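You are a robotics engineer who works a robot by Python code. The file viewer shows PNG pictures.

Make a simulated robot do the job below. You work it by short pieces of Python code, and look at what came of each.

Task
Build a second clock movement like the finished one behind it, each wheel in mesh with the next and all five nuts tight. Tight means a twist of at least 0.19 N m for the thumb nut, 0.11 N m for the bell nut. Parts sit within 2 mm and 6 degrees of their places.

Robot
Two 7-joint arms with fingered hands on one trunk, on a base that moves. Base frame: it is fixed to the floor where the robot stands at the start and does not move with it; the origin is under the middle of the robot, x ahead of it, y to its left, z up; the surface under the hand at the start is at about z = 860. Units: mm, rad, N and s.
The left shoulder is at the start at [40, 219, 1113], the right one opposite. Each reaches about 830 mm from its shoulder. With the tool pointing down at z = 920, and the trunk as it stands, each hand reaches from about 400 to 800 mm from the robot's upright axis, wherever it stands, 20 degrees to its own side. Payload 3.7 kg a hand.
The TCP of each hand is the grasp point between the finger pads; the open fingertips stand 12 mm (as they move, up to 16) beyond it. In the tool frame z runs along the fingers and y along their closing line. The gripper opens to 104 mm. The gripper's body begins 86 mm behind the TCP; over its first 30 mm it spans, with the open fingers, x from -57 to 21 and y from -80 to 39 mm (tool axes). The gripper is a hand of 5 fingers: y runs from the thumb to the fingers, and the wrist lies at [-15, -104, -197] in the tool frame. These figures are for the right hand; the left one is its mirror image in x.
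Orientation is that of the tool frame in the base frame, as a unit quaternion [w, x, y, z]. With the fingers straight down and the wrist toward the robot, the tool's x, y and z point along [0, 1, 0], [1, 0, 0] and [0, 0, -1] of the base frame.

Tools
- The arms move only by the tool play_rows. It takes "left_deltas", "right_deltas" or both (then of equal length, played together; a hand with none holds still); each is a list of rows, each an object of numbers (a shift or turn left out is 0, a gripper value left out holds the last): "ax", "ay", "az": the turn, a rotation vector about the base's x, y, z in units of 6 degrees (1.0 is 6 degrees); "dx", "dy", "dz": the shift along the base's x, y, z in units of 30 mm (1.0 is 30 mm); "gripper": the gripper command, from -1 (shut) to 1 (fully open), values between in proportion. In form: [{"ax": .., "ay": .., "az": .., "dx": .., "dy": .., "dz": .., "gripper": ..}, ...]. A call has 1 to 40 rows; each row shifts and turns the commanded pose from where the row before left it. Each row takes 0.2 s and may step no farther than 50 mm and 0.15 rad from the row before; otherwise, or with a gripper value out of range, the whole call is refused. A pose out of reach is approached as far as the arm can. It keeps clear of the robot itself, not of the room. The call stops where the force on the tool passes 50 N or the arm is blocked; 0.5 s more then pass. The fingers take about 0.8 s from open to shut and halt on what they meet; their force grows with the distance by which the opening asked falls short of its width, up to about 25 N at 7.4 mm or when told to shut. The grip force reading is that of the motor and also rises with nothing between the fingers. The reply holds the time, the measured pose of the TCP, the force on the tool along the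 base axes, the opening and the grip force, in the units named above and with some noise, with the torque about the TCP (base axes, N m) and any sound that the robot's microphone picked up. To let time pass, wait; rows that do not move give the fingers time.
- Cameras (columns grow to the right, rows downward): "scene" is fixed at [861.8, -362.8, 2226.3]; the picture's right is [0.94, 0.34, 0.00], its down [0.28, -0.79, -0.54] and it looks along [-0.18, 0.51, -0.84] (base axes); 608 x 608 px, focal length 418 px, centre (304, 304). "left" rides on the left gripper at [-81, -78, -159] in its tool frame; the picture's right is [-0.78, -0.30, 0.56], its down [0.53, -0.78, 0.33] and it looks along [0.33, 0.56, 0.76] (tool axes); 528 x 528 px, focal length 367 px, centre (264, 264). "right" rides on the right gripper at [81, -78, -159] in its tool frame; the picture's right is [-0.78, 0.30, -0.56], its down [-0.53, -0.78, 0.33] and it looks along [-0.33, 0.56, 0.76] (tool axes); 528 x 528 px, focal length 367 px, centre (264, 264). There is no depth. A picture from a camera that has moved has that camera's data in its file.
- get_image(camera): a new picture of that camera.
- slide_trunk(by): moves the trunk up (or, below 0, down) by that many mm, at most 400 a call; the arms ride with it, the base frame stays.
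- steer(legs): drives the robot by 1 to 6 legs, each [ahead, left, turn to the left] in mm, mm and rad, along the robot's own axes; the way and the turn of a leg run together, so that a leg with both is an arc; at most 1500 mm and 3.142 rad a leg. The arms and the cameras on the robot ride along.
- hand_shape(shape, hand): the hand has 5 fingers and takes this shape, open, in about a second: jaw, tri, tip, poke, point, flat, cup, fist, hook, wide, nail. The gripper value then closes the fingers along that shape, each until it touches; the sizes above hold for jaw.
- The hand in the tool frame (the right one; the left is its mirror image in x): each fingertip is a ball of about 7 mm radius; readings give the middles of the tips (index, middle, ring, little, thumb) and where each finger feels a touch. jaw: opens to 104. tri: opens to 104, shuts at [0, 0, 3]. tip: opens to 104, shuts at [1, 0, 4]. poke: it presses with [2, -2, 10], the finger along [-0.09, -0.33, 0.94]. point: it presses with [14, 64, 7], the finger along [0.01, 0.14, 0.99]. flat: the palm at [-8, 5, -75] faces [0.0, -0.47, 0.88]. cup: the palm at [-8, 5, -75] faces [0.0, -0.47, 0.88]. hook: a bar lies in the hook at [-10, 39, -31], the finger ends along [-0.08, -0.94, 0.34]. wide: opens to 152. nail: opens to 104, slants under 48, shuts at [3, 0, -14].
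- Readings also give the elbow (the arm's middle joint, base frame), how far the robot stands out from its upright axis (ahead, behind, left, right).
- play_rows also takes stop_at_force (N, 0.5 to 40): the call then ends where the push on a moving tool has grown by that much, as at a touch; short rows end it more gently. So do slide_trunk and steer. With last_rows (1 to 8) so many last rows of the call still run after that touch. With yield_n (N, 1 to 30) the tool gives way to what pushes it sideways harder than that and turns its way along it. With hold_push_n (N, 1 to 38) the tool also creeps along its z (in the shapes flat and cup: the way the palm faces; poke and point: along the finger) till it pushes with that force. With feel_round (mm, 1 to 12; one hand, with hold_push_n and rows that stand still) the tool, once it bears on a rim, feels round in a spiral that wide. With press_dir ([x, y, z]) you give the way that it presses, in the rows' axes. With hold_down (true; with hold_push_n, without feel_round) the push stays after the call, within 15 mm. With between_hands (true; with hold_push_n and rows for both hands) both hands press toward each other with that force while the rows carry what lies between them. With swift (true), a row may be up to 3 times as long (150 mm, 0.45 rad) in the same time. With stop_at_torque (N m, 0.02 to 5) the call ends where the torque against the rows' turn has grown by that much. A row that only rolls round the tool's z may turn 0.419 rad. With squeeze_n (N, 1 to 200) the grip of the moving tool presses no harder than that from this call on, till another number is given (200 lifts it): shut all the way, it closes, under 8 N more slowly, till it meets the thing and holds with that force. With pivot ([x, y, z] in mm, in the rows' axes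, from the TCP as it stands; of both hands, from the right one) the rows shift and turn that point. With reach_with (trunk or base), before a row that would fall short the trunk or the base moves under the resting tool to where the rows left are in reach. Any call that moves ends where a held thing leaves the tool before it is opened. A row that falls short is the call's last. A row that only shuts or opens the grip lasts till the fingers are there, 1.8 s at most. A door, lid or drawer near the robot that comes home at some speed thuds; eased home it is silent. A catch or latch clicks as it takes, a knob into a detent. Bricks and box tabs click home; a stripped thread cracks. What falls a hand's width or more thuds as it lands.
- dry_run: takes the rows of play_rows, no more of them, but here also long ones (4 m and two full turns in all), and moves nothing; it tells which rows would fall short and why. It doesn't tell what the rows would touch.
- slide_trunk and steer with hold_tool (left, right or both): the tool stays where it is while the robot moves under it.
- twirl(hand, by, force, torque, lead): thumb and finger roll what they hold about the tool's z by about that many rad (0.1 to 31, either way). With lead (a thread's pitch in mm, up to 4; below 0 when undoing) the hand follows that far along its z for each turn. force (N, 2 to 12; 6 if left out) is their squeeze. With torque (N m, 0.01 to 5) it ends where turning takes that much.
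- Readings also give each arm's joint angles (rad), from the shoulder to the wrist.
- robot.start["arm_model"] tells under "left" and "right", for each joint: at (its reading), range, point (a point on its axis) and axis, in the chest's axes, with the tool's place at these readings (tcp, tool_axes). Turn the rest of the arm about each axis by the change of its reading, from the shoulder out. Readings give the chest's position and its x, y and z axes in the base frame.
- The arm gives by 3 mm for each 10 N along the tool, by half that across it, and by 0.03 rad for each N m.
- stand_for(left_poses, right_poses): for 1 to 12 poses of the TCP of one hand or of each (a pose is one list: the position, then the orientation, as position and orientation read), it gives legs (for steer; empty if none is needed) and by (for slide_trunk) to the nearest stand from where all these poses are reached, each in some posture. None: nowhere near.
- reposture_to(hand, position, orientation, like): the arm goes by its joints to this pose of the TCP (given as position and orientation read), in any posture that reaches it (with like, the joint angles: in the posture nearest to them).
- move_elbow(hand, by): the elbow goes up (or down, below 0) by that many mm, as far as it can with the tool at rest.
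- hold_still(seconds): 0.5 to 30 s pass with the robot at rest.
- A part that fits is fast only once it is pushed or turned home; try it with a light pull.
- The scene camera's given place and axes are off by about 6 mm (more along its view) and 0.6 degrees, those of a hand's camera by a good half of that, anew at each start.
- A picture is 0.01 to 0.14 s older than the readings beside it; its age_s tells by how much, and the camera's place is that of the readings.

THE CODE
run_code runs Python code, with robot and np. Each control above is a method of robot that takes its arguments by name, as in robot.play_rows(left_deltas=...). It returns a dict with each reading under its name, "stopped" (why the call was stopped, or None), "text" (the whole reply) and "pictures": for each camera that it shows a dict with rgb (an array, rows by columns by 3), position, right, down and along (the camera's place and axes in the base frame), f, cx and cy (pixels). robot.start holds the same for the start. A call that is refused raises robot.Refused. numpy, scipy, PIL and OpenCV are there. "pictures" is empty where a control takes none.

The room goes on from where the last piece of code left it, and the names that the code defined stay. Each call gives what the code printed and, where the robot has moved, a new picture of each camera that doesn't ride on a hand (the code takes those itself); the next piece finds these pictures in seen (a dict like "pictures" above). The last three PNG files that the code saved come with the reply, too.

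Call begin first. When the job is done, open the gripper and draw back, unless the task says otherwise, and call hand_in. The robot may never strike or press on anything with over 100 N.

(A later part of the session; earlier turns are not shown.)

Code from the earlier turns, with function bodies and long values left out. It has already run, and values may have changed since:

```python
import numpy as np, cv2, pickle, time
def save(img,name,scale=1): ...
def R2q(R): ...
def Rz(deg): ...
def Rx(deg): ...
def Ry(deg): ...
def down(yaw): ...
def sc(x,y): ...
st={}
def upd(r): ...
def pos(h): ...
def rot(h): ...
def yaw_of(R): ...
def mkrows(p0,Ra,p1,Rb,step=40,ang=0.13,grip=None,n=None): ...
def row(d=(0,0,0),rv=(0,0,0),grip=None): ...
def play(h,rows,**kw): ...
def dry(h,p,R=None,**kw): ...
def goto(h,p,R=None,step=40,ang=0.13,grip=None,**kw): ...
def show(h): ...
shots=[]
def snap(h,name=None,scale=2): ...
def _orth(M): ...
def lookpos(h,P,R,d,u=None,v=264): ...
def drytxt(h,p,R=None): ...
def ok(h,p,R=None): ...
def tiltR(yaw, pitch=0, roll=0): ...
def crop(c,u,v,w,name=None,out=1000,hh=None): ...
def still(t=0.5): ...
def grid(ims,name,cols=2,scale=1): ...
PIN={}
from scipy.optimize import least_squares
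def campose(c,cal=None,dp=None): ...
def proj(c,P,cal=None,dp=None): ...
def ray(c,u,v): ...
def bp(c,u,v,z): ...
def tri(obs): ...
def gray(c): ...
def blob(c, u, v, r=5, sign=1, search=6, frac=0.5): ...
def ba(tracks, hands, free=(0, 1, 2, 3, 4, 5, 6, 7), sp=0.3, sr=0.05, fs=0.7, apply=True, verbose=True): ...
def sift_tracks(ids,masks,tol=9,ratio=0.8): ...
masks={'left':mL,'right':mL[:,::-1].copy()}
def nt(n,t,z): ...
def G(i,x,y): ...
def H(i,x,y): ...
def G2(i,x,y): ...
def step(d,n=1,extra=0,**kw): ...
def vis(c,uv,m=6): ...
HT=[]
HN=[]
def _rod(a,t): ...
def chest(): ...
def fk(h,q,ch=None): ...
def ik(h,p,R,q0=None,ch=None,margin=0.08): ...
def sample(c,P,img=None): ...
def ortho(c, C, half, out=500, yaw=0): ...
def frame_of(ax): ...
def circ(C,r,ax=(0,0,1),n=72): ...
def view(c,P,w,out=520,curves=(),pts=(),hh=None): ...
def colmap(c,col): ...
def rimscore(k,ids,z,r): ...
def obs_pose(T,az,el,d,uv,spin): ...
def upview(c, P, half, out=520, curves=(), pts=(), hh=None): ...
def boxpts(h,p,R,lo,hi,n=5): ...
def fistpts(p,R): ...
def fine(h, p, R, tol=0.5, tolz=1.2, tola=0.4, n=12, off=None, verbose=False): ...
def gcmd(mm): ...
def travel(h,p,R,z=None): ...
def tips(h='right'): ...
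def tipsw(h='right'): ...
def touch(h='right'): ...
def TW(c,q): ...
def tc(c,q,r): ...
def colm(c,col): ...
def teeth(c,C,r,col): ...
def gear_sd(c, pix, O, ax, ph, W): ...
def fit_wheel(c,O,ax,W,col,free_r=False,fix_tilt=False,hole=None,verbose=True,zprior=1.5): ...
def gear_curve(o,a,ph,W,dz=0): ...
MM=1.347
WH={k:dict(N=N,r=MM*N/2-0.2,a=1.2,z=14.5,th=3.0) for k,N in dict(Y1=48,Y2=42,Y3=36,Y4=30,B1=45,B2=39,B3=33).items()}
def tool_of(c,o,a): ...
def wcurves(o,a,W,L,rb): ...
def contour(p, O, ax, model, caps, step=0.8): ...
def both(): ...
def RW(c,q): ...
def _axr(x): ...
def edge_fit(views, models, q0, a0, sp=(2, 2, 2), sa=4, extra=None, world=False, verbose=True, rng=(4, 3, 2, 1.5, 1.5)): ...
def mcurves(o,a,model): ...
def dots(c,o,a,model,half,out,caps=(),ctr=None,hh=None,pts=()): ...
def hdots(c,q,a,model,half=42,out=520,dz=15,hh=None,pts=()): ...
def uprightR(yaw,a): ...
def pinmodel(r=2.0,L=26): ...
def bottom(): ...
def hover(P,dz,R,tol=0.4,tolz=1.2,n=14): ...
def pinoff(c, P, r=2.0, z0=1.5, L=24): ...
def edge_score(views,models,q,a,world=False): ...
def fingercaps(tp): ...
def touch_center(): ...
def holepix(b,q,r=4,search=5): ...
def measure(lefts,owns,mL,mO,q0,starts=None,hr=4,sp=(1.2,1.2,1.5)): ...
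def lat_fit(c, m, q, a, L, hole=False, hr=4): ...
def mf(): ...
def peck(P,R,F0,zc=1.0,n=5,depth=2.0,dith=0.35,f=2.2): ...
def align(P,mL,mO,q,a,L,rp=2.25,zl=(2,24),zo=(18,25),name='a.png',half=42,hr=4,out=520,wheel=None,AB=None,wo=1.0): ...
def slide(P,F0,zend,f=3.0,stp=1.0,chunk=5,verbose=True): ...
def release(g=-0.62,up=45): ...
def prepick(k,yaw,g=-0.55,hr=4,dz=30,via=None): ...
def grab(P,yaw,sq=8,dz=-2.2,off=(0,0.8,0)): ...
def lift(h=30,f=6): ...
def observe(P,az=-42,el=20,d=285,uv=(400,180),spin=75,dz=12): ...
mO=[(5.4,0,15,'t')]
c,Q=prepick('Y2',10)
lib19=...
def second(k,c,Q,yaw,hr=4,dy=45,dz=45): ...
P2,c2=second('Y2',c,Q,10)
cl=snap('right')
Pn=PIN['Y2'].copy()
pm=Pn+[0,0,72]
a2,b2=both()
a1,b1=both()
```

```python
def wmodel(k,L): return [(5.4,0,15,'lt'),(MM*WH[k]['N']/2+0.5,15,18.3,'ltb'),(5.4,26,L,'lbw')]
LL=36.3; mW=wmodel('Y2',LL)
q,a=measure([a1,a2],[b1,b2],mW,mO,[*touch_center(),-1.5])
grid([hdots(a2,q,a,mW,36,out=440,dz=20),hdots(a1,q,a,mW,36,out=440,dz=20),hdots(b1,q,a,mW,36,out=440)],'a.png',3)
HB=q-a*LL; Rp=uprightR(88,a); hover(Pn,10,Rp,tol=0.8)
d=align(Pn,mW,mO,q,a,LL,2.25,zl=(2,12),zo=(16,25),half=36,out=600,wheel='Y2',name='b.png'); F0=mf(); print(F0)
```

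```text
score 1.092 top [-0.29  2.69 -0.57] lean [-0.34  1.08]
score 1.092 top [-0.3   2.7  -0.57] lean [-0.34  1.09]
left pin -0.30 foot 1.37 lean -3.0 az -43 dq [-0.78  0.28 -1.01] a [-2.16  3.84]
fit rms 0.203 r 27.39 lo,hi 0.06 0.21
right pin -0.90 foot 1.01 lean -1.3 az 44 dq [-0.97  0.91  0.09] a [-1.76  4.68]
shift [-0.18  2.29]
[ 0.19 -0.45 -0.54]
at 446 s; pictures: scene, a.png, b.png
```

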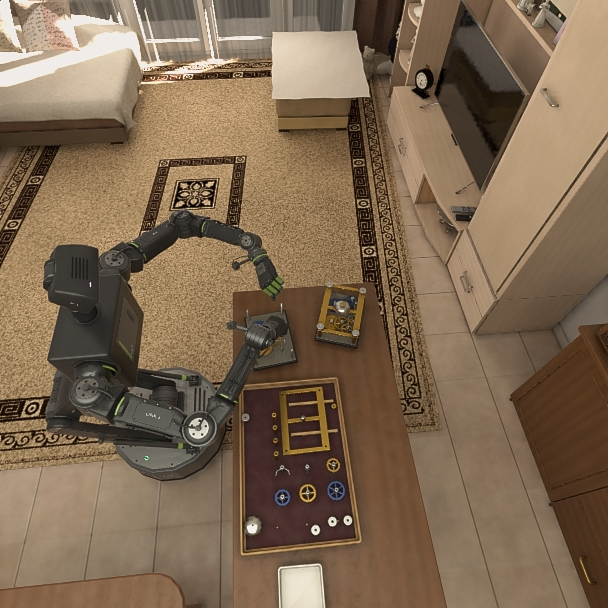

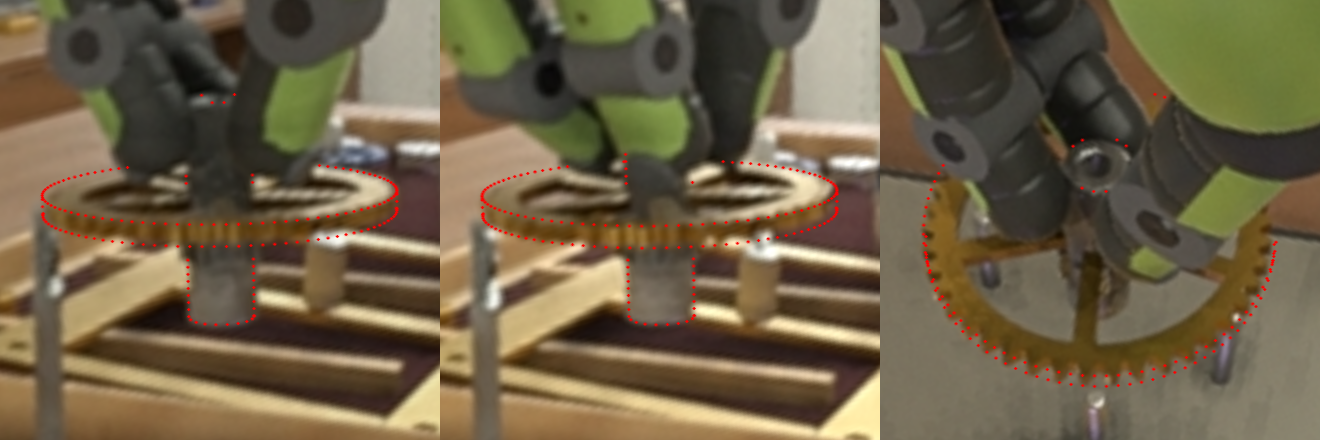

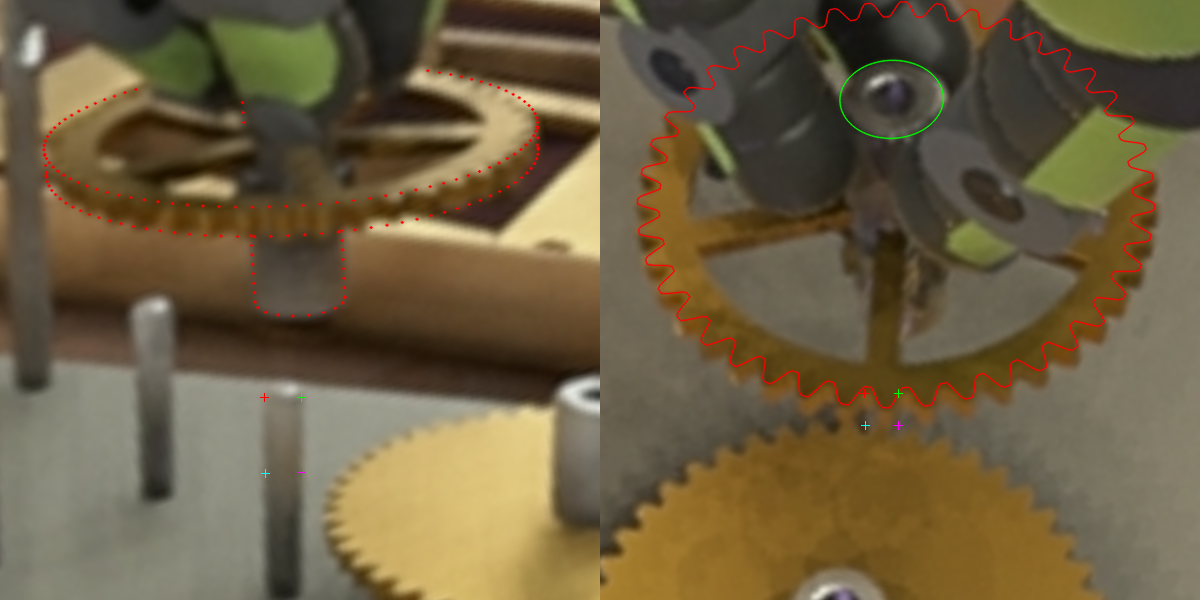

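```python
lib20=r'''
LM={}
def regist(c,skip=(),verbose=True):
    # apparent shift of the plate in this picture, from the visible pin tops and bores
    O=[]
    for k,(P,sg,r) in LM.items():
        if k in skip: continue
        uv=proj(c,P)
        if not(8<uv[0]<520 and 8<uv[1]<520): continue
        if c['hand']=='right' and (masks['right'][int(uv[1]),int(uv[0])]==0 or np.hypot(uv[0]-246,uv[1]-336)<68): continue
        if c['hand']=='left' and masks['left'][int(uv[1]),int(uv[0])]==0: continue
        rr=r*367/((P-campose(c)[0])@np.array(c['along'])); O.append((k,P,blob(c,*uv,r=rr,sign=sg,search=4)))
    if not O: return np.zeros(3)
    f=lambda t:np.concatenate([(proj(c,P+t)-h)/0.5 for k,P,h in O]+[t/0.8])
    t=least_squares(f,np.zeros(3),loss='cauchy').x
    if verbose: print(' reg',t,{k:np.round(h-proj(c,P+t),1).tolist() for k,P,h in O})
    return t
def refit(q,a,mL,L,wheel=None,hr=4,AB=None):
    A,B=both() if AB is None else AB; h=holepix(B,q,r=hr,search=4); ex=[lambda q_,a_:(proj(B,RW(B,q_))-h)/0.35]
    if wheel:
        o,ax,ph,w=fit_wheel(B,RW(B,q),B['rR']@a,WH[wheel],wheel[0],free_r=True,hole=h,zprior=0.4,verbose=False)
        a2=B['rR'].T@ax; cw=proj(B,o-ax*16); rt=np.array([-0.70,-0.71,0])
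        ex.append(lambda q_,a_:np.r_[np.degrees((a_-a2)@rt)/0.7,(proj(B,RW(B,q_-a_*16))-cw)/0.8])
    exx=lambda q_,a_:np.concatenate([e(q_,a_) for e in ex]); V=[A,B];Ms=[mL,mO]
    R_=[edge_fit(V,Ms,q,a+d,sp=(1,1,.7),sa=4,extra=exx,verbose=False) for d in ([0,0,0],[.04,.04,0],[-.04,-.04,0],[.04,-.04,0],[-.04,.04,0])]
    q2,a2_=max(R_,key=lambda r:edge_score(V,Ms,*r)); print('refit top',q2,'lean',np.degrees(a2_[:2]),'foot',q2-a2_*L,'touch',touch_center())
    return q2,a2_,A,B
def align(P,mL,mO,q,a,L,rp=2.25,zl=(2,12),name='a.png',half=36,hr=4,out=520,wheel=None,AB=None,skip=(),zo=None):
    A,B=both() if AB is None else AB; rows=[];rhs=[];ims=[]
    for c,m in((A,mL),(B,mO)):
        dp,rt=pinoff(c,P,rp,*zl); pts=[P+rt*(dp+s*rp)-[0,0,z] for z in zl for s in(-1,1)]
        if c is B:
            dp=regist(c,skip)@rt; pts=[P+rt*dp]
            if zo: dp2=pinoff(c,P,rp,*zo)[0]; print(' direct',dp2); pts+=[P+rt*(dp2+s*rp)-[0,0,z] for z in zo for s in(-1,1)]; dp=(dp+dp2)/2 if abs(dp-dp2)<1 else dp
        if c is B and wheel:
            h=holepix(c,q,r=hr,search=4)
            o,ax,ph,w=fit_wheel(c,RW(c,q),c['rR']@a,WH[wheel],wheel[0],free_r=True,hole=h,zprior=0.4,verbose=False)
            db=(o-ax*L-RW(c,q-a*L))@rt; lean=np.degrees(ax@rt)
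            ims.append(upview(c,o-ax*L*.7,half,out,[gear_curve(o,ax,ph,w),circ(o,5.4,ax),circ(o-ax*L,5.4,ax)],pts))
        else:
            db,lean,q2,a2=lat_fit(c,m,q,a,L,hole=c is B,hr=hr); ims.append(hdots(c,q2,a2,m,half,out,L*.85,pts=pts))
        print(c['hand'],'pin %.2f foot %.2f lean %.1f az %.0f'%(dp,db,lean,np.degrees(np.arctan2(rt[1],rt[0]))+90))
        rows.append(rt[:2]);rhs.append(dp-db)
    M=np.array(rows); d=np.linalg.solve(M.T@M+0.05*np.eye(2),M.T@np.array(rhs)); print('shift',d)
    if name: grid(ims,name)
    return np.array([*d,0])
'''
open('/workdir/lib20.py','w').write(lib20); exec(lib20)
for kk in PIN: LM[kk]=(PIN[kk],1,2.1)
for kk in ('Y1','B1'): LM[kk]=(PIN[kk]*[1,1,0]+[0,0,912.3],-1,2.6)
q,a,A_,B_=refit(q,a,mW,LL,'Y2')
HB=q-a*LL; Rp=uprightR(88,a); hover(Pn,6,Rp,tol=0.8); print(st['right_finger_force'],st['right_fingertips'])
d=align(Pn,mW,mO,q,a,LL,wheel='Y2',out=600)
```

```text
refit top [-1.13  2.79 -1.48] lean [-1.92  3.67] foot [ 0.09  0.46 34.72] touch [-0.96  1.92]
5.7 [[8.8, 6.4, 3.5], [-8.8, 9.1, 4.2], [-25.1, -4.6, -64.9], [-37.1, -6.1, -70.9], [1.3, -9.2, 2.8]]
left pin -0.30 foot -1.72 lean 2.7 az -43
 reg [-0.47  1.15  0.72] {'Y1': [0.6, 0.0], 'F': [0.0, 0.2], 'B3': [-0.0, -0.1], 'B2': [-0.0, 0.0], 'B1': [-0.4, -0.4]}
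right pin -1.15 foot -2.05 lean 1.8 az 44
shift [-0.35 -1.51]
at 450 s; pictures: scene, a.png
```

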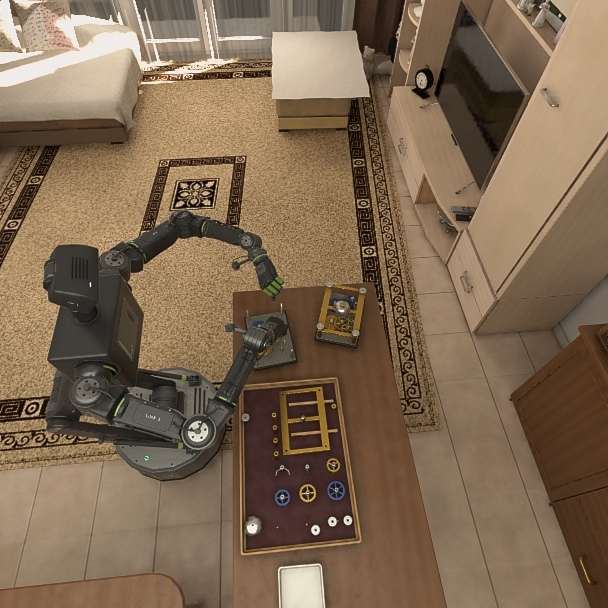

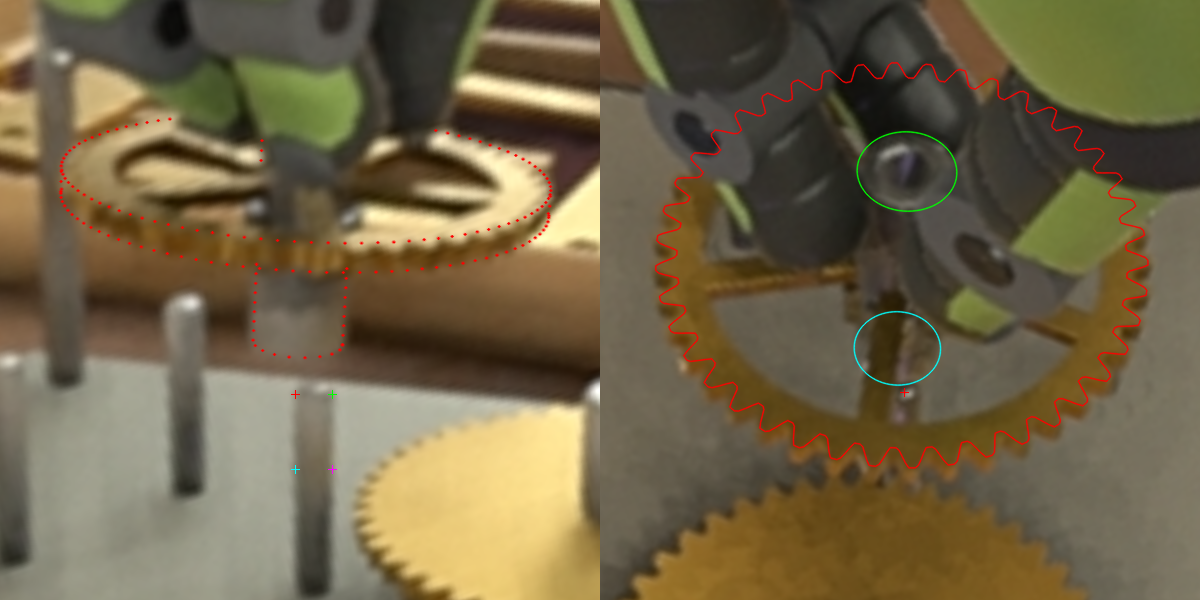

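```python
def ownlean(k,q,a,L):
    c=snap('right'); c['rp']=pos('right');c['rR']=rot('right'); h=holepix(c,q,search=5)
    o,ax,ph,w=fit_wheel(c,RW(c,q),c['rR']@a,WH[k],k[0],free_r=True,hole=h,zprior=0.4,verbose=False)
    q2,a2=c['rR'].T@(o-c['rp']),c['rR'].T@ax; tp=np.array(st['right_fingertips'])
    print('hole',h,'lean',np.degrees(a2[:2]),'foot',(q2-a2*L)[:2],'gf',st['right_finger_force'],'gap',st['right_finger_gap'],tp[[0,1,4]].ravel().tolist())
for i in range(2): still(); ownlean('Y2',q,a,LL)
for dz in (3,3,3,-2,-2,-2,0,0,2,-2):
    play('right',[row([0,0,dz]),row(),row(),row()]); print(dz,end=' '); ownlean('Y2',q,a,LL)
```

```text
hole [268.71 326.16] lean [-1.63  2.47] foot [0.03 2.37] gf 6.0 gap 3.3 [8.8, 6.4, 3.5, -8.8, 9.1, 4.2, 0.3, -9.9, 3.2]
hole [268.75 326.18] lean [-1.68  2.46] foot [0.03 2.37] gf 6.4 gap 3.3 [8.8, 6.4, 3.5, -8.8, 9.1, 4.2, 0.3, -9.9, 3.2]
3 hole [268.73 326.14] lean [-1.77  2.74] foot [1.23 1.64] gf 5.8 gap 3.3 [8.8, 6.4, 3.5, -8.8, 9.1, 4.2, 0.3, -9.9, 3.2]
3 hole [268.89 326.59] lean [-1.94  2.6 ] foot [0.4  1.28] gf 6.1 gap 2.7 [8.8, 6.4, 3.5, -8.8, 9.1, 4.2, 0.3, -9.9, 3.2]
3 hole [276.86 316.31] lean [-0.67  3.7 ] foot [ 0.38 -2.19] gf 4.8 gap 2.7 [8.8, 6.4, 3.5, -8.8, 9.1, 4.2, 0.3, -9.9, 3.2]
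-2 hole [268.89 326.61] lean [-2.59  2.78] foot [0.4  1.63] gf 5.8 gap 2.7 [8.8, 6.4, 3.5, -8.8, 9.1, 4.2, 0.3, -9.9, 3.2]
-2 hole [268.92 326.56] lean [-1.9   2.59] foot [1.81 1.67] gf 5.5 gap 2.7 [8.8, 6.4, 3.5, -8.8, 9.1, 4.2, 0.3, -9.9, 3.2]
-2 hole [268.82 326.78] lean [-1.89  2.57] foot [0.23 1.02] gf 5.4 gap 2.7 [8.8, 6.4, 3.5, -8.8, 9.1, 4.2, 0.3, -9.9, 3.2]
0 hole [268.98 326.53] lean [-1.91  2.59] foot [0.19 1.11] gf 5.8 gap 2.7 [8.8, 6.4, 3.5, -8.8, 9.1, 4.2, 0.3, -9.9, 3.2]
0 hole [268.72 326.36] lean [-4.27  2.55] foot [1.67 1.1 ] gf 5.4 gap 1.8 [8.8, 6.4, 3.5, -9.3, 7.8, 4.8, -0.2, -9.1, 1.9]
2 hole [268.71 326.4 ] lean [-4.31  2.33] foot [1.48 2.75] gf 6.0 gap 1.8 [8.8, 6.4, 3.5, -9.3, 7.8, 4.8, -0.2, -9.1, 1.9]
-2 hole [268.66 326.36] lean [-4.13  2.41] foot [1.51 1.8 ] gf 5.7 gap 1.8 [8.8, 6.4, 3.5, -9.3, 7.8, 4.8, -0.2, -9.1, 1.9]
at 460 s; pictures: scene
```

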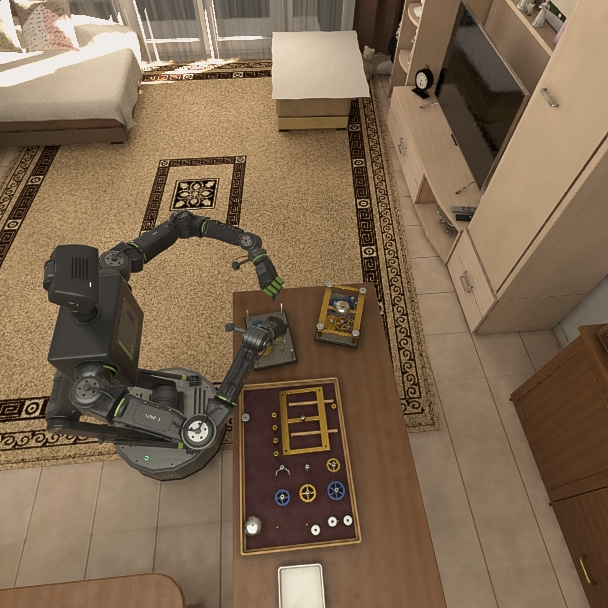

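```python
play('right',[row([0,0,0.2]),row(),row(),row()],squeeze_n=6); ownlean('Y2',q,a,LL)
prev=None
for i in range(24):
    play('right',[row([0,0,2*(-1)**(i+1)]),row(),row(),row()])
    tp=np.array(st['right_fingertips'])[[0,1,4]]
    if prev is None or np.abs(tp-prev).max()>0.05 or i==23: print(i,end=' '); ownlean('Y2',q,a,LL)
    prev=tp
print(bottom()-Pn)
```

```text
hole [268.02 325.61] lean [-0.87  4.67] foot [-0.05  0.5 ] gf 3.9 gap 1.3 [8.8, 6.4, 3.5, -9.3, 7.8, 4.8, 0.1, -9.6, 2.6]
0 hole [267.68 325.84] lean [1.31 4.28] foot [-0.42  0.79] gf 4.3 gap 2.1 [8.8, 6.4, 3.5, -9.3, 7.8, 4.8, 0.1, -9.6, 2.6]
4 hole [267.78 326.94] lean [0.29 1.93] foot [-0.06  0.92] gf 3.7 gap 0.7 [8.8, 6.4, 3.5, -9.1, 8.3, 3.8, 0.1, -9.6, 2.6]
11 hole [268.18 326.3 ] lean [-2.42  4.21] foot [ 2.85 -0.74] gf 3.5 gap 0.7 [8.8, 6.4, 3.5, -9.1, 7.7, 4.9, 0.1, -9.6, 2.6]
13 hole [275.96 318.17] lean [-0.46  5.26] foot [ 2.22 -1.97] gf 4.0 gap 1.0 [8.8, 6.4, 3.5, -9.1, 7.7, 4.9, 0.2, -10.0, 3.5]
16 hole [266.84 327.84] lean [-0.57  0.8 ] foot [0.02 0.54] gf 4.3 gap 0.0 [8.8, 6.4, 3.5, -9.1, 7.7, 4.9, -0.7, -10.3, 3.7]
20 hole [275.93 318.67] lean [-0.93  3.64] foot [ 0.82 -0.64] gf 4.5 gap 1.8 [9.0, 7.7, 3.6, -9.1, 7.7, 4.9, 1.6, -10.3, 3.2]
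21 hole [268.33 325.82] lean [-1.81  4.59] foot [ 1.82 -0.31] gf 4.3 gap 3.8 [9.1, 7.3, 4.1, -8.8, 7.4, 4.1, 1.1, -9.5, 1.7]
22 hole [268.53 325.93] lean [-3.1   3.63] foot [1.75 1.68] gf 4.7 gap 1.3 [9.1, 7.3, 4.1, -9.3, 8.4, 5.5, -0.1, -10.3, 3.0]
23 hole [268.48 325.9 ] lean [-3.8   3.98] foot [ 2.24 -1.19] gf 4.0 gap 1.3 [9.1, 7.3, 4.1, -9.3, 8.4, 5.5, -0.1, -10.3, 3.0]
[-0.08  1.4   9.24]
at 483 s; pictures: scene
```

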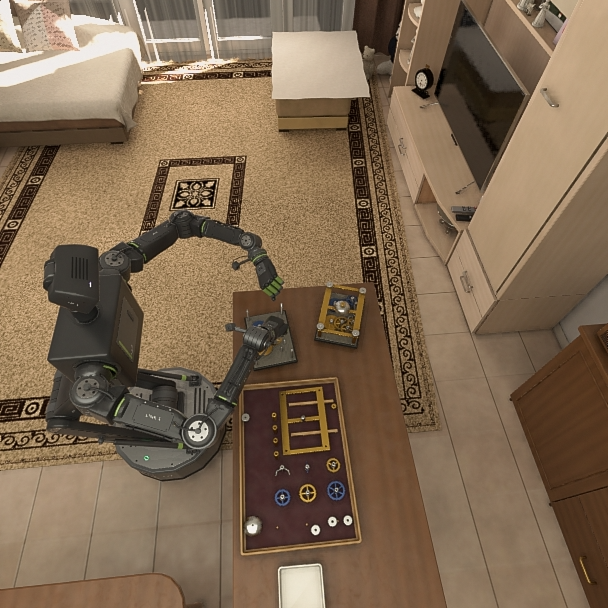

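```python
lib21=r'''
def quick():
    a=snap('left'); b=snap('right')
    for c in(a,b): c['rp']=pos('right'); c['rR']=rot('right'); c['rt']=st['right_fingertips']
    return a,b
def forget(n=60):
    for c in shots[n:-6]:
        c.pop('_im',None)
class Held: pass
def foot_err(Hh,P,draw=None):
    # horizontal vector from the part's foot to the pin, from one picture of each camera
    A,B=quick(); q,a,L=Hh.q,Hh.a,Hh.L; rows=[];rhs=[];ims=[];lean=[]
    dp,rt=pinoff(A,P,Hh.rp,*Hh.zl); db,ln,q2,a2=lat_fit(A,Hh.m,q,a,L); b0=RW(A,q-a*L)
    rows.append(rt[:2]);rhs.append(dp-db+(P-b0)@rt);lean.append(ln); zf=RW(A,q2-a2*L)[2]-P[2]
    if draw: ims.append(hdots(A,q2,a2,Hh.m,Hh.half,480,L*.8,pts=[P+rt*(dp+s*Hh.rp)-[0,0,z] for z in Hh.zl for s in(-1,1)]))
    dp2,rt=pinoff(B,P,Hh.rp,*(Hh.zo or (2,12))); dp=regist(B,Hh.skip,False)@rt
    if Hh.zo and (abs(dp2-dp)<1 or Hh.direct): dp=dp2 if Hh.direct else (dp+dp2)/2
    h=holepix(B,q,r=Hh.hr,search=2.5); h=h if np.linalg.norm(h-proj(B,RW(B,q)))<3.5 else None
    if Hh.wheel:
        o,ax,ph,w=fit_wheel(B,RW(B,q),B['rR']@a,WH[Hh.wheel],Hh.wheel[0],free_r=True,hole=h,zprior=0.4,verbose=False)
        if draw: ims.append(upview(B,o-ax*L*.7,Hh.half,480,[gear_curve(o,ax,ph,w),circ(o,5.4,ax),circ(o-ax*L,5.4,ax)],[P+rt*dp]))
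    else:
        ex=(lambda q_,a_:(proj(B,RW(B,q_))-h)/0.35) if h is not None else None
        R_=[edge_fit([B],[Hh.mo],q,a+d,sp=(1,1,.5),sa=2.5,extra=ex,verbose=False,rng=(3,2,1.5,1.5)) for d in ([0,0,0],[.025,.025,0],[-.025,-.025,0],[.05,.05,0],[-.05,-.05,0])]
        q2,a2=max(R_,key=lambda r:edge_score([B],[Hh.mo],*r)); o,ax=RW(B,q2),B['rR']@a2
        if draw: ims.append(hdots(B,q2,a2,Hh.mo,Hh.half,480,L*.7,pts=[P+rt*dp]))
    rows.append(rt[:2]);rhs.append(dp+(P-(o-ax*L))@rt);lean.append(np.degrees(ax@rt))
    M=np.array(rows); Mi=np.linalg.solve(M.T@M+0.03*np.eye(2),M.T); e=Mi@np.array(rhs)
    if draw: grid(ims,draw)
    return e,np.array(rhs),zf,Mi@np.array(lean)
def held(q,a,L,m,wheel=None,rp=2.25,zl=(2,12),zo=None,skip=(),hr=4,half=36,mo=None,direct=False):
    global HB
    Hh=Held(); Hh.__dict__.update(q=q,a=a,L=L,m=m,wheel=wheel,rp=rp,zl=zl,zo=zo,skip=skip,hr=hr,half=half,mo=mo,direct=direct); HB=q-a*L; return Hh
def servo(Hh,P,F0,zc=0.5,tol=0.45,n=25,pecks=3,f=2.0,depth=2.5,verbose=True):
    np_=0
    for i in range(n):
        e,rhs,zf,lean=foot_err(Hh,P); z=bottom()[2]-P[2]
        if verbose: print(i,'e',e,'z %.1f/%.1f'%(z,zf),'lean',lean)
        if np.linalg.norm(e)>6: print('too far'); return None
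        if np.linalg.norm(e)<tol and z<zc+4:
            b0=bottom()+[*e,0]
            r=upd(robot.play_rows(right_deltas=[row([0,0,-0.6])]*int(np.ceil((z-zc+depth+.6)/0.6))+[row()]*2,stop_at_force=f)); still(); F=mf()-F0; z=bottom()[2]-P[2]
            print('peck to',(bottom()-b0)[:2],'z %.1f'%z,'F',F,'stop' if r['stopped'] else '')
            if z<zc-1.3 and F[2]<1.5: return np.array([b0[0],b0[1],P[2]])
            np_+=1; play('right',[row([0,0,max(0.5,zc+2.5-z)]),row(),row(),row()])
            if np_>=pecks: return None
        else:
            g=0.9 if np.linalg.norm(e)>2 else 0.6
            play('right',[row([*(g*e),np.clip(0.6*(zc+2.6-z),-3,3)]),row(),row(),row()],stop_at_force=3)
    return None
'''
open('/workdir/lib21.py','w').write(lib21); exec(lib21)
play('right',[row([0,0,0.2]),row(),row(),row()],squeeze_n=9)
q,a,A_,B_=refit(np.array([-1.1,2.8,-1.4]),np.array([-.03,.05,-1]),mW,LL,'Y2')
Hh=held(q,a,LL,mW,'Y2'); Rp=uprightR(88,a); hover(Pn,5,Rp,tol=1,n=2); F0=mf()
t0=time.time(); Pt=servo(Hh,Pn,F0); print(Pt,time.time()-t0)
print(foot_err(Hh,Pn,'a.png'))
```

```text
refit top [-1.64  3.32 -0.71] lean [-1.1   3.26] foot [-0.95  1.26 35.52] touch [0.3  1.49]
0 e [0.71 1.68] z 5.4/4.7 lean [-1.07  2.04]
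1 e [0.98 1.04] z 5.3/3.9 lean [-1.07  2.06]
2 e [ 1.07 -0.19] z 3.6/2.7 lean [0.71 0.7 ]
3 e [-0.22 -0.59] z 2.6/2.0 lean [1.08 0.62]
4 e [ 0.61 -0.18] z 1.8/2.5 lean [1.   0.73]
5 e [-0.   -0.06] z 2.8/2.9 lean [1.05 0.62]
peck to [0.4  0.36] z -2.0 F [ 0.05 -0.35  0.52] 
[547.11 257.01 910.04] 29.69988203048706
(array([-0.38, -0.07]), array([ 0.32, -0.22]), np.float64(-3.058333572941251), array([-1.18,  2.23]))
at 494 s; pictures: scene, a.png
```

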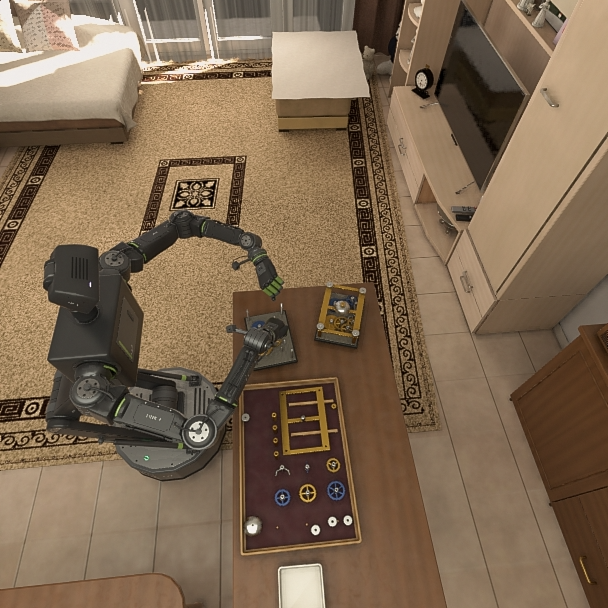

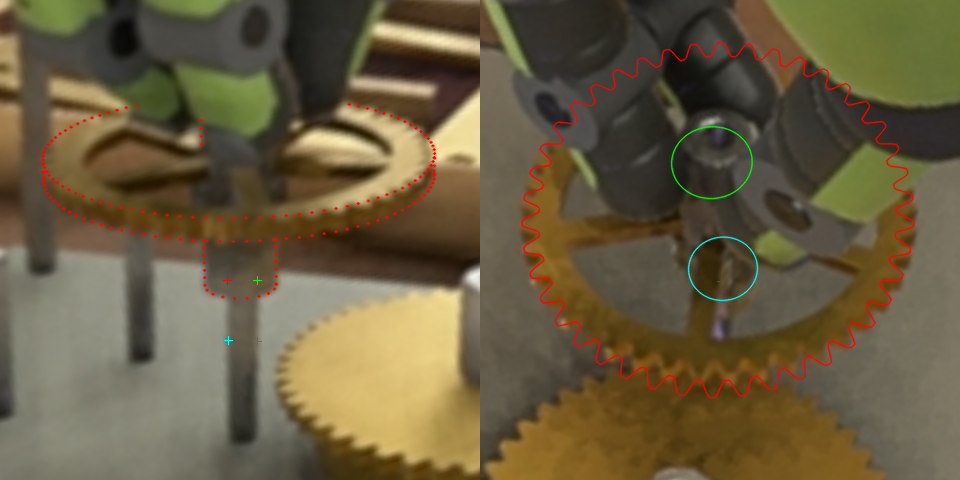

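```python
print(slide(Pt,F0,-29,f=2.5,chunk=4))
a3,b3=both()
grid([hdots(a3,q,a,mW,36,600,22),hdots(b3,q,a,mO,36,600,22)],'a.png')
```

```text
slide [ 0.7   1.66 -6.31] F [-0.34 -0.57  0.07] 
slide [  0.5   -0.04 -10.81] F [ 0.06 -0.33 -0.04] 
slide [ -0.4   -0.44 -14.81] F [ 0.47 -0.11  0.07] 
slide [ -0.2   -0.04 -18.31] F [-0.42 -0.35  0.06] 
slide [ -0.4   -0.24 -22.31] F [ 0.61 -0.63  0.72] 
slide [ -0.1   -0.34 -25.81] F [1.74 0.02 0.71] 
slide [ -0.6    0.36 -27.91] F [ 1.63 -1.22  1.66] 
slide [ -0.3    0.46 -28.41] F [ 0.37 -0.41  1.75] stop
False
at 508 s; pictures: scene, a.png
```

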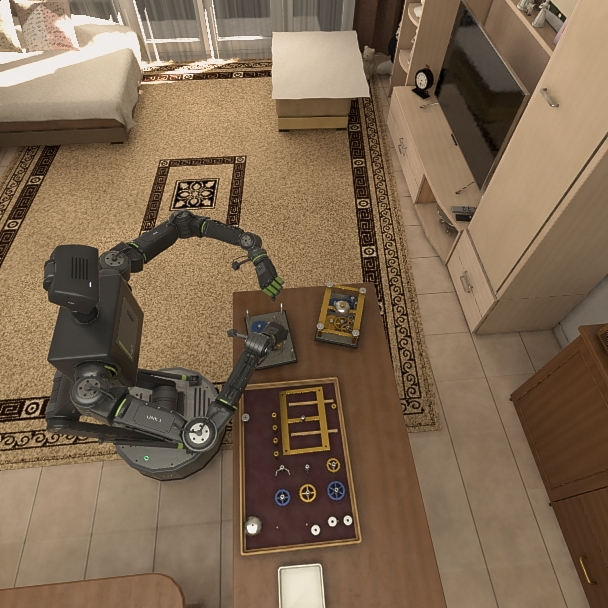

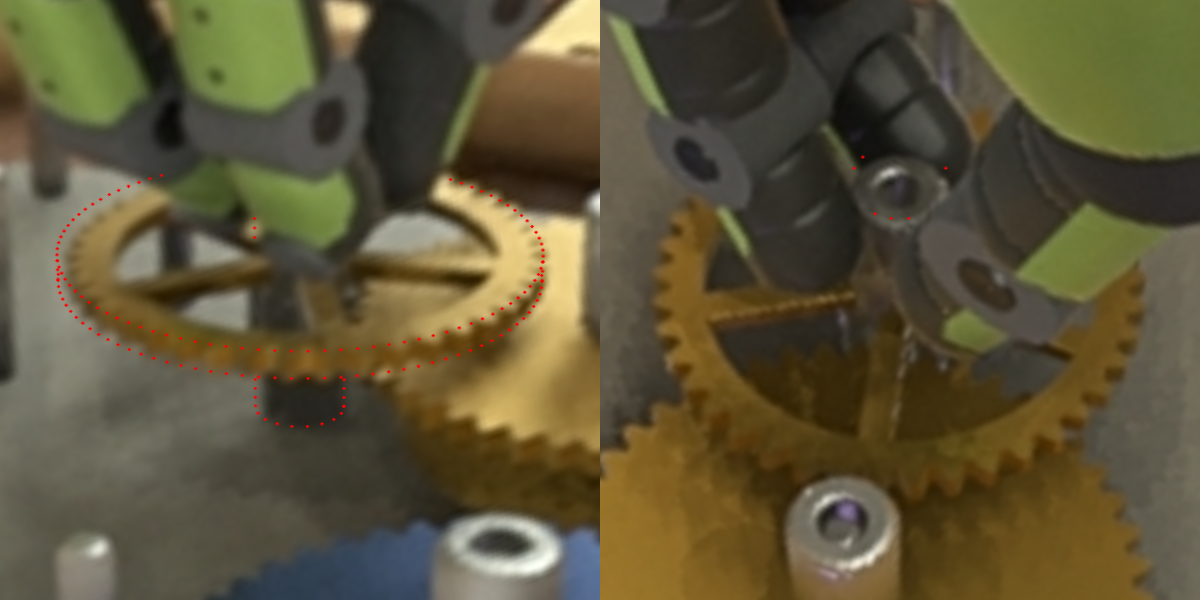

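```python
lib22=r'''
def seatcheck(k,m,ztop,name=None,hr=4,AB=None,half=40):
    A,B=both() if AB is None else AB; P=PIN[k]*[1,1,0]+[0,0,ztop]; out=[]
    for dz in (0,2,4):
        o,ax=edge_fit([A],[m],P+[0,0,dz],[0,0,1],world=True,sp=(.3,.3,3),sa=0.7,verbose=False); out.append((edge_score([A],[m],o,ax,True),o,ax))
    s,o,ax=max(out,key=lambda t:t[0]); t=regist(A,skip=(k,),verbose=False)
    print(k,'top z %.1f (expected %.1f), view shift'%(o[2],ztop),t)
    return dots(A,o,ax,m,half,520)
'''
open('/workdir/lib22.py','w').write(lib22); exec(lib22)
release(up=70); LM['Y2']=(PIN['Y2']*[1,1,0]+[0,0,919.1],-1,2.5)
im1=seatcheck('Y2',mW,919.1)
c,Q=prepick('Y3',20); P2,c2=second('Y3',c,Q,20)
grid([im1,upview(c,Q,45,520,pts=[Q])],'a.png')
```

```text
Y2 top z 917.5 (expected 919.1), view shift [ 0.12 -0.3  -1.19]
seen at [ 821.46 -163.67  906.84] diff [-0.77  0.81  0.  ]
goto off [ 0.24 -1.43 -0.34] 2.080585559760332
two views [ 820.94 -163.07  909.32] [[1.0, -1.0], [-1.3, 0.2]]
at 526 s; pictures: scene, a.png
```

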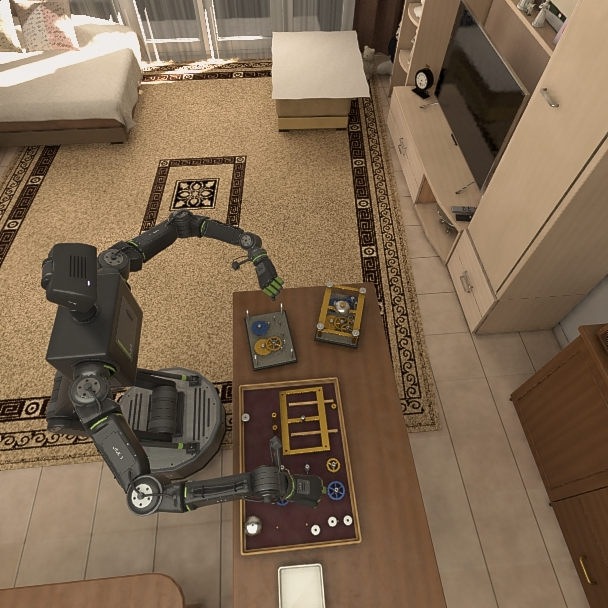

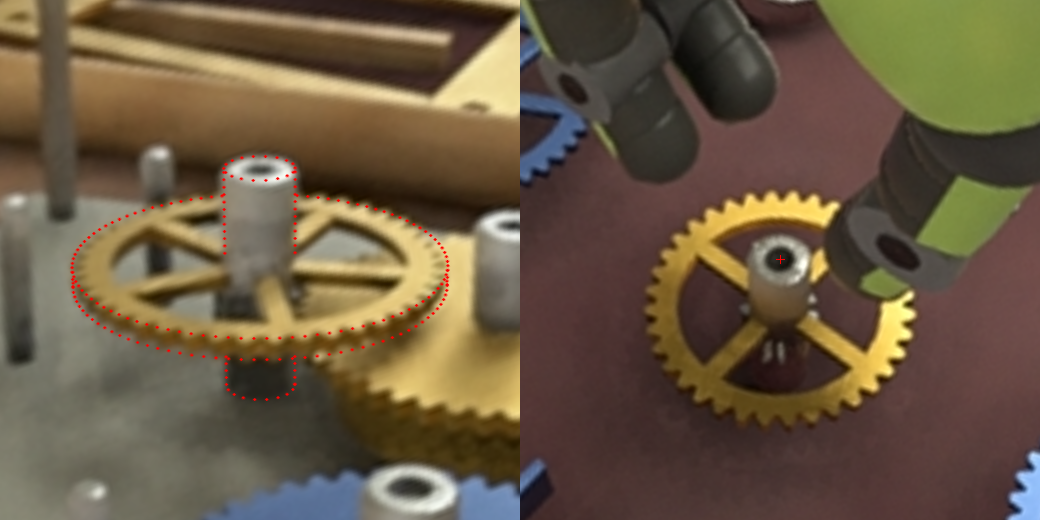

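```python
cg=grab(np.array([821.3,-163.5,908.0]),20,sq=9,dz=-1.0); lift(30); lift(50)
observe(PIN['Y3'],az=-42,d=300)
Pn=PIN['Y3'].copy(); pm=Pn+[-15,0,88]
travel('right',pm,down(10),z=1015); a2,b2=both(); goto('right',pm,down(80),ang=0.1); a1,b1=both()
LL=42.6; mW=wmodel('Y3',LL)
q,a=measure([a1,a2],[b1,b2],mW,mO,[*touch_center(),-1.2])
grid([hdots(a2,q,a,mW,36,out=440,dz=22),hdots(a1,q,a,mW,36,out=440,dz=22),hdots(b1,q,a,mW,36,out=440)],'a.png',3)
```

```text
goto off [-2.95 -0.93  0.  ] 0.4493584222191971
err [ 1.85 -0.07 -1.5 ]
gap 3.1 gf 6.6 [[3.4, 4.1, 4.0], [-5.0, 4.0, 5.9], None, None, [0.5, -4.5, 3.2]] [-0.76  0.71] [0.37 0.   0.03]
lifted [ 822.1 -163.6  938.6] [-0.03 -0.21 -0.33] [[4.5, 3.3, 3.6], [-5.5, 4.6, 3.1], None, None, [-1.8, -5.1, 2.9]] gf 6.1
lifted [ 821.5 -164.   987.4] [-0.17 -0.2  -0.57] [[3.4, 3.7, 4.1], [-4.8, 3.9, 4.6], None, None, [-0.7, -5.2, 3.6]] gf 6.2
observer [ 669.  116. 1004.] minz 973 posts 30 axis 100 every row is in reach
Traceback (most recent call last):
  File "code66", line 3, in <module>
    observe(PIN['Y3'],az=-42,d=300)
    ~~~~~~~^^^^^^^^^^^^^^^^^^^^^^^^
RuntimeError: no view
at 550 s; pictures: scene
```

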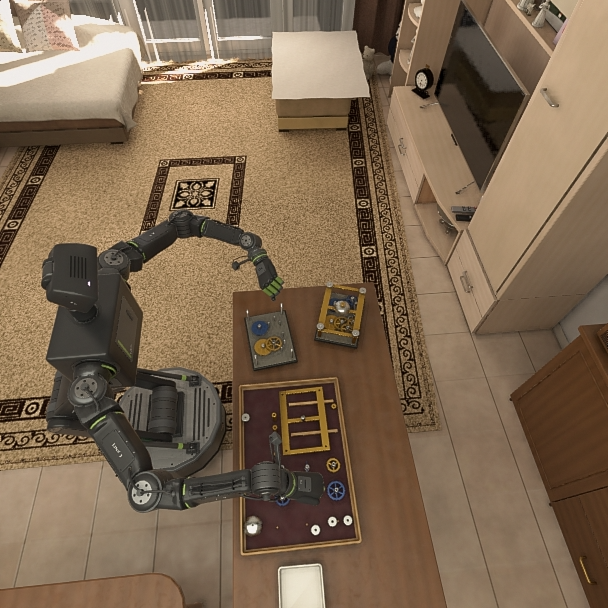

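```python
Pn=PIN['Y3'].copy(); pm=Pn+[-20,-5,88]
cL=snap('left'); print(proj(cL,Pn),proj(cL,pm),proj(cL,pm-[0,0,42]),drytxt('right',Pn+[0,0,15],down(95)))
travel('right',pm,down(10),z=1015); a2,b2=both(); goto('right',pm,down(92),ang=0.1); a1,b1=both()
LL=42.6; mW=wmodel('Y3',LL)
q,a=measure([a1,a2],[b1,b2],mW,mO,[*touch_center(),-0.5])
grid([hdots(a2,q,a,mW,36,out=440,dz=22),hdots(a1,q,a,mW,36,out=440,dz=22),hdots(b1,q,a,mW,36,out=440)],'a.png',3)
```

```text
[392.92 194.57] [294.87 149.88] [347.84 161.85] every row is in reach
goto off [ 5.18 -0.56 -1.8 ] 0.4061254303266097
goto off [-4.52  0.64 -0.23] 0.4441375476797194
score 1.176 top [-0.42  0.33  1.25] lean [-2.48  0.14]
score 1.176 top [-0.42  0.34  1.25] lean [-2.48  0.15]
at 560 s; pictures: scene, a.png
```

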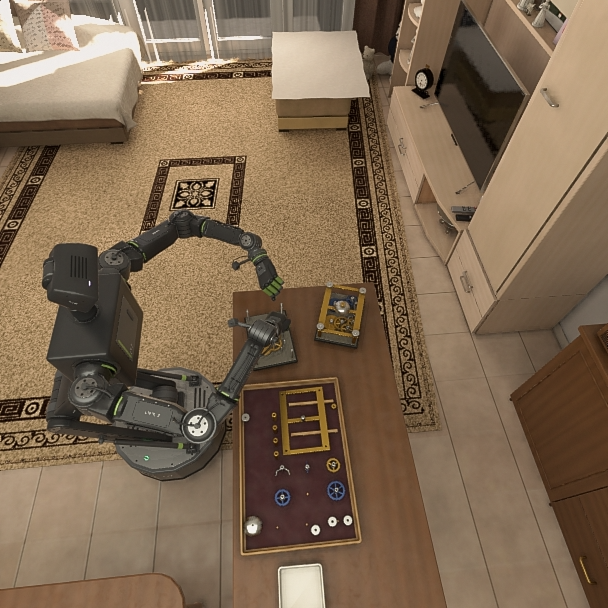

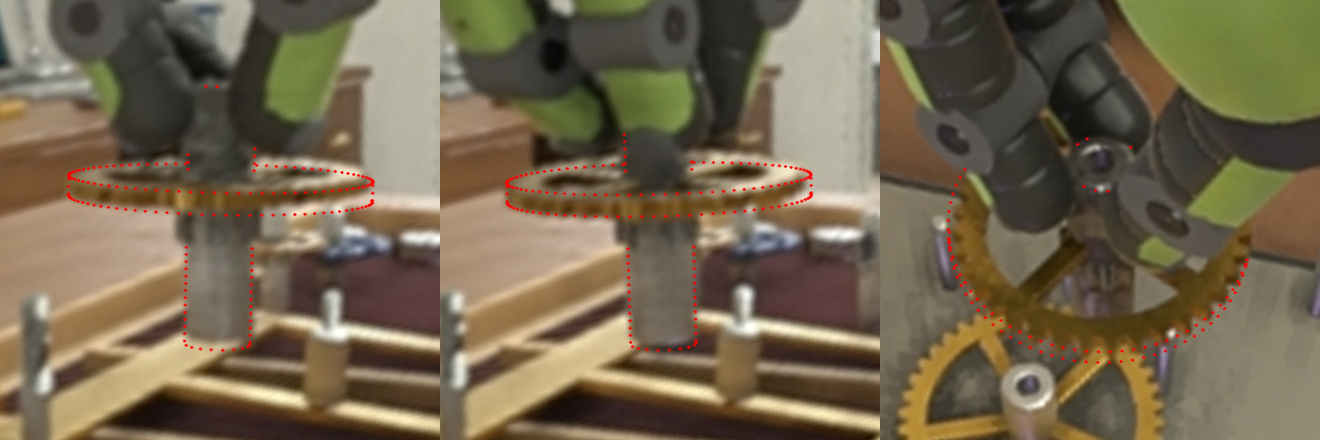

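```python
LL=42.3; mW=wmodel('Y3',LL)
Hh=held(q,a,LL,mW,'Y3',zo=(14,24),skip=('Y3',),half=32); Rp=uprightR(92,a)
hover(Pn,46,Rp,tol=2,n=1); hover(Pn,6,Rp,tol=1,n=3); still(); F0=mf()
print(foot_err(Hh,Pn,'a.png'))
```

```text
(array([-11.25,   9.36]), array([ -0.05, -14.99]), np.float64(6.4588384448881015), array([-22.29,  18.22]))
at 567 s; pictures: scene, a.png
```

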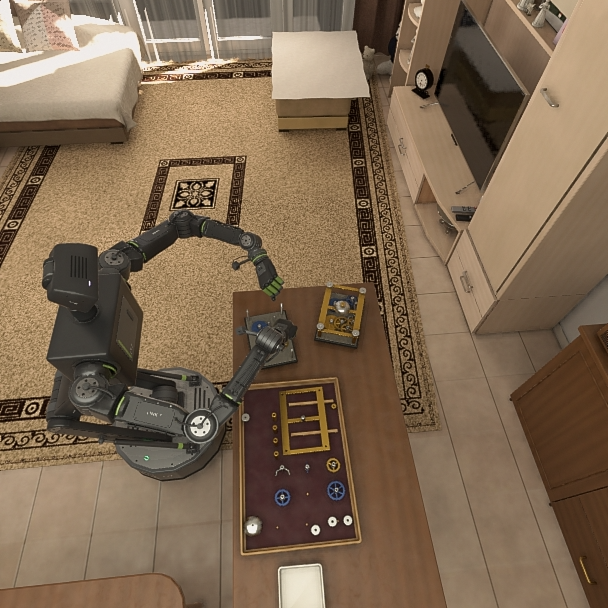

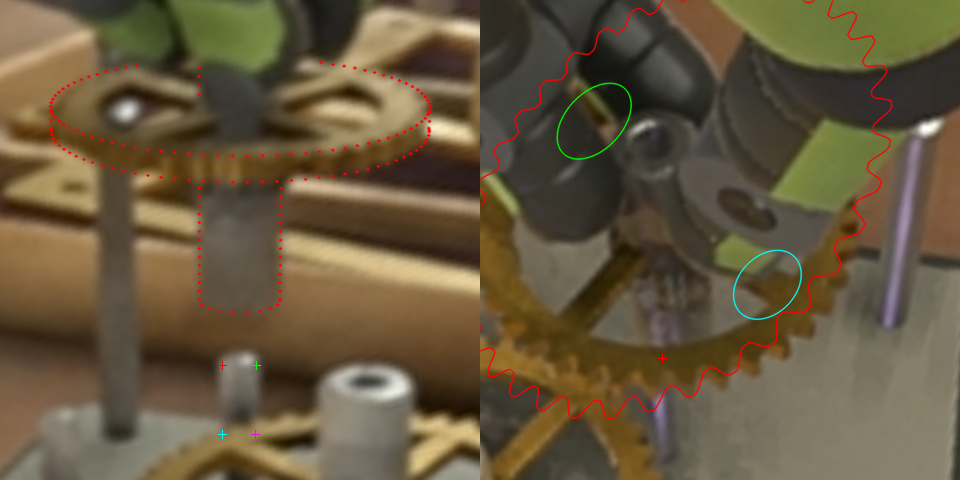

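```python
def omodel(k,L): return [(5.4,0,15,'t'),(MM*WH[k]['N']/2-5.5,15,15.1,'th'),(5.4,28,L,'lbw')]
Hh=held(q,a,LL,mW,None,zo=(18,25),skip=('Y3',),half=30,mo=omodel('Y3',LL))
print(foot_err(Hh,Pn,'a.png'))
B=shots[-1]; print(regist(B,('Y3',)),pinoff(B,Pn,2.25,18,25))
save(upview(B,bottom()+[0,0,10],22,700),'b.png')
```

```text
(array([-1.29,  1.11]), array([-0.03, -1.74]), np.float64(6.460573933980186), array([-1.22,  0.78]))
 reg [-1.47  0.77 -0.05] {'Y1': [0.6, -0.1], 'A': [0.1, -0.4], 'F': [0.0, -0.1], 'B3': [-0.1, 0.3], 'B2': [-0.2, 0.4], 'B1': [-0.3, -0.2]}
[-1.47  0.77 -0.05] (np.float64(-0.5000000000000107), array([ 0.69, -0.72,  0.  ]))
at 567 s; pictures: a.png, b.png
```

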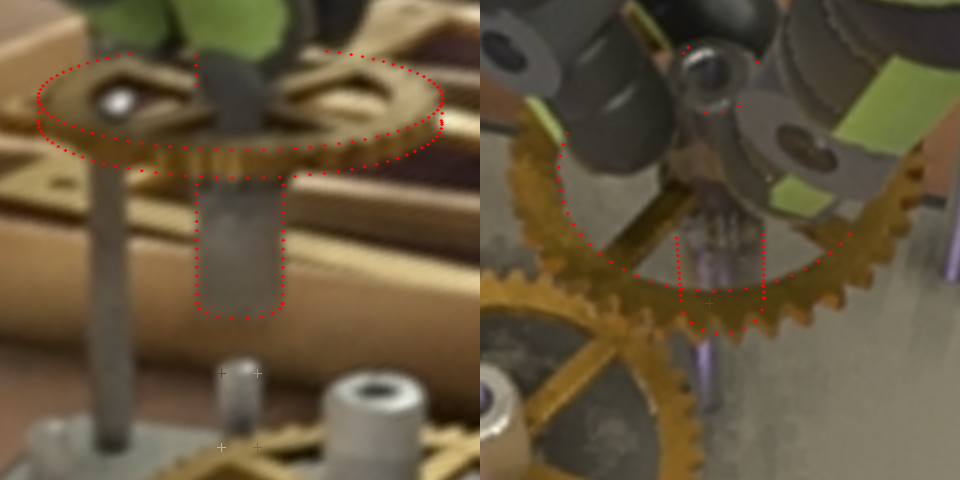

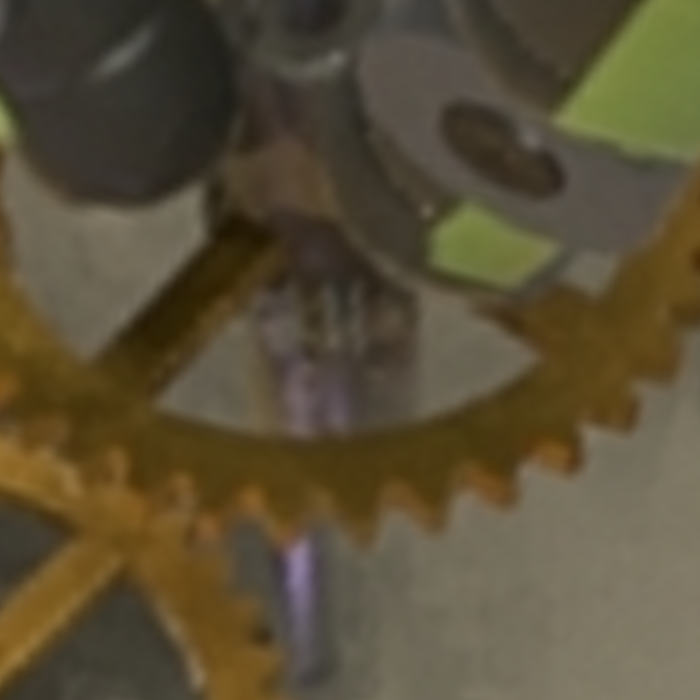

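```python
Hh.zo=None
Pt=servo(Hh,Pn,F0); print(Pt)
if Pt is not None: print(slide(Pt,F0,-29,f=2.5,chunk=4))
a3,b3=both()
grid([hdots(a3,q,a,mW,36,520,22),hdots(b3,q,a,mO,36,520,22)],'a.png')
```

```text
0 e [-1.33  1.17] z 5.1/6.4 lean [-1.33  0.87]
1 e [-0.66  0.44] z 5.6/6.3 lean [-1.08  0.54]
2 e [ 3.33 -2.09] z 3.4/4.5 lean [ 3.71 -3.35]
3 e [ 0.88 -2.1 ] z 4.1/4.7 lean [ 6.45 -5.76]
4 e [-1.89  0.57] z 3.4/4.7 lean [ 3.31 -3.26]
5 e [-0.2   0.15] z 3.7/4.1 lean [ 3.15 -3.19]
peck to [-1.2  -0.65] z -0.9 F [-0.15  0.5   0.5 ] stop
[582.42 247.2  909.93]
slide [-1.2  -1.15 -2.06] F [-0.34 -0.55  1.89] stop
False
at 578 s; pictures: scene, a.png
```

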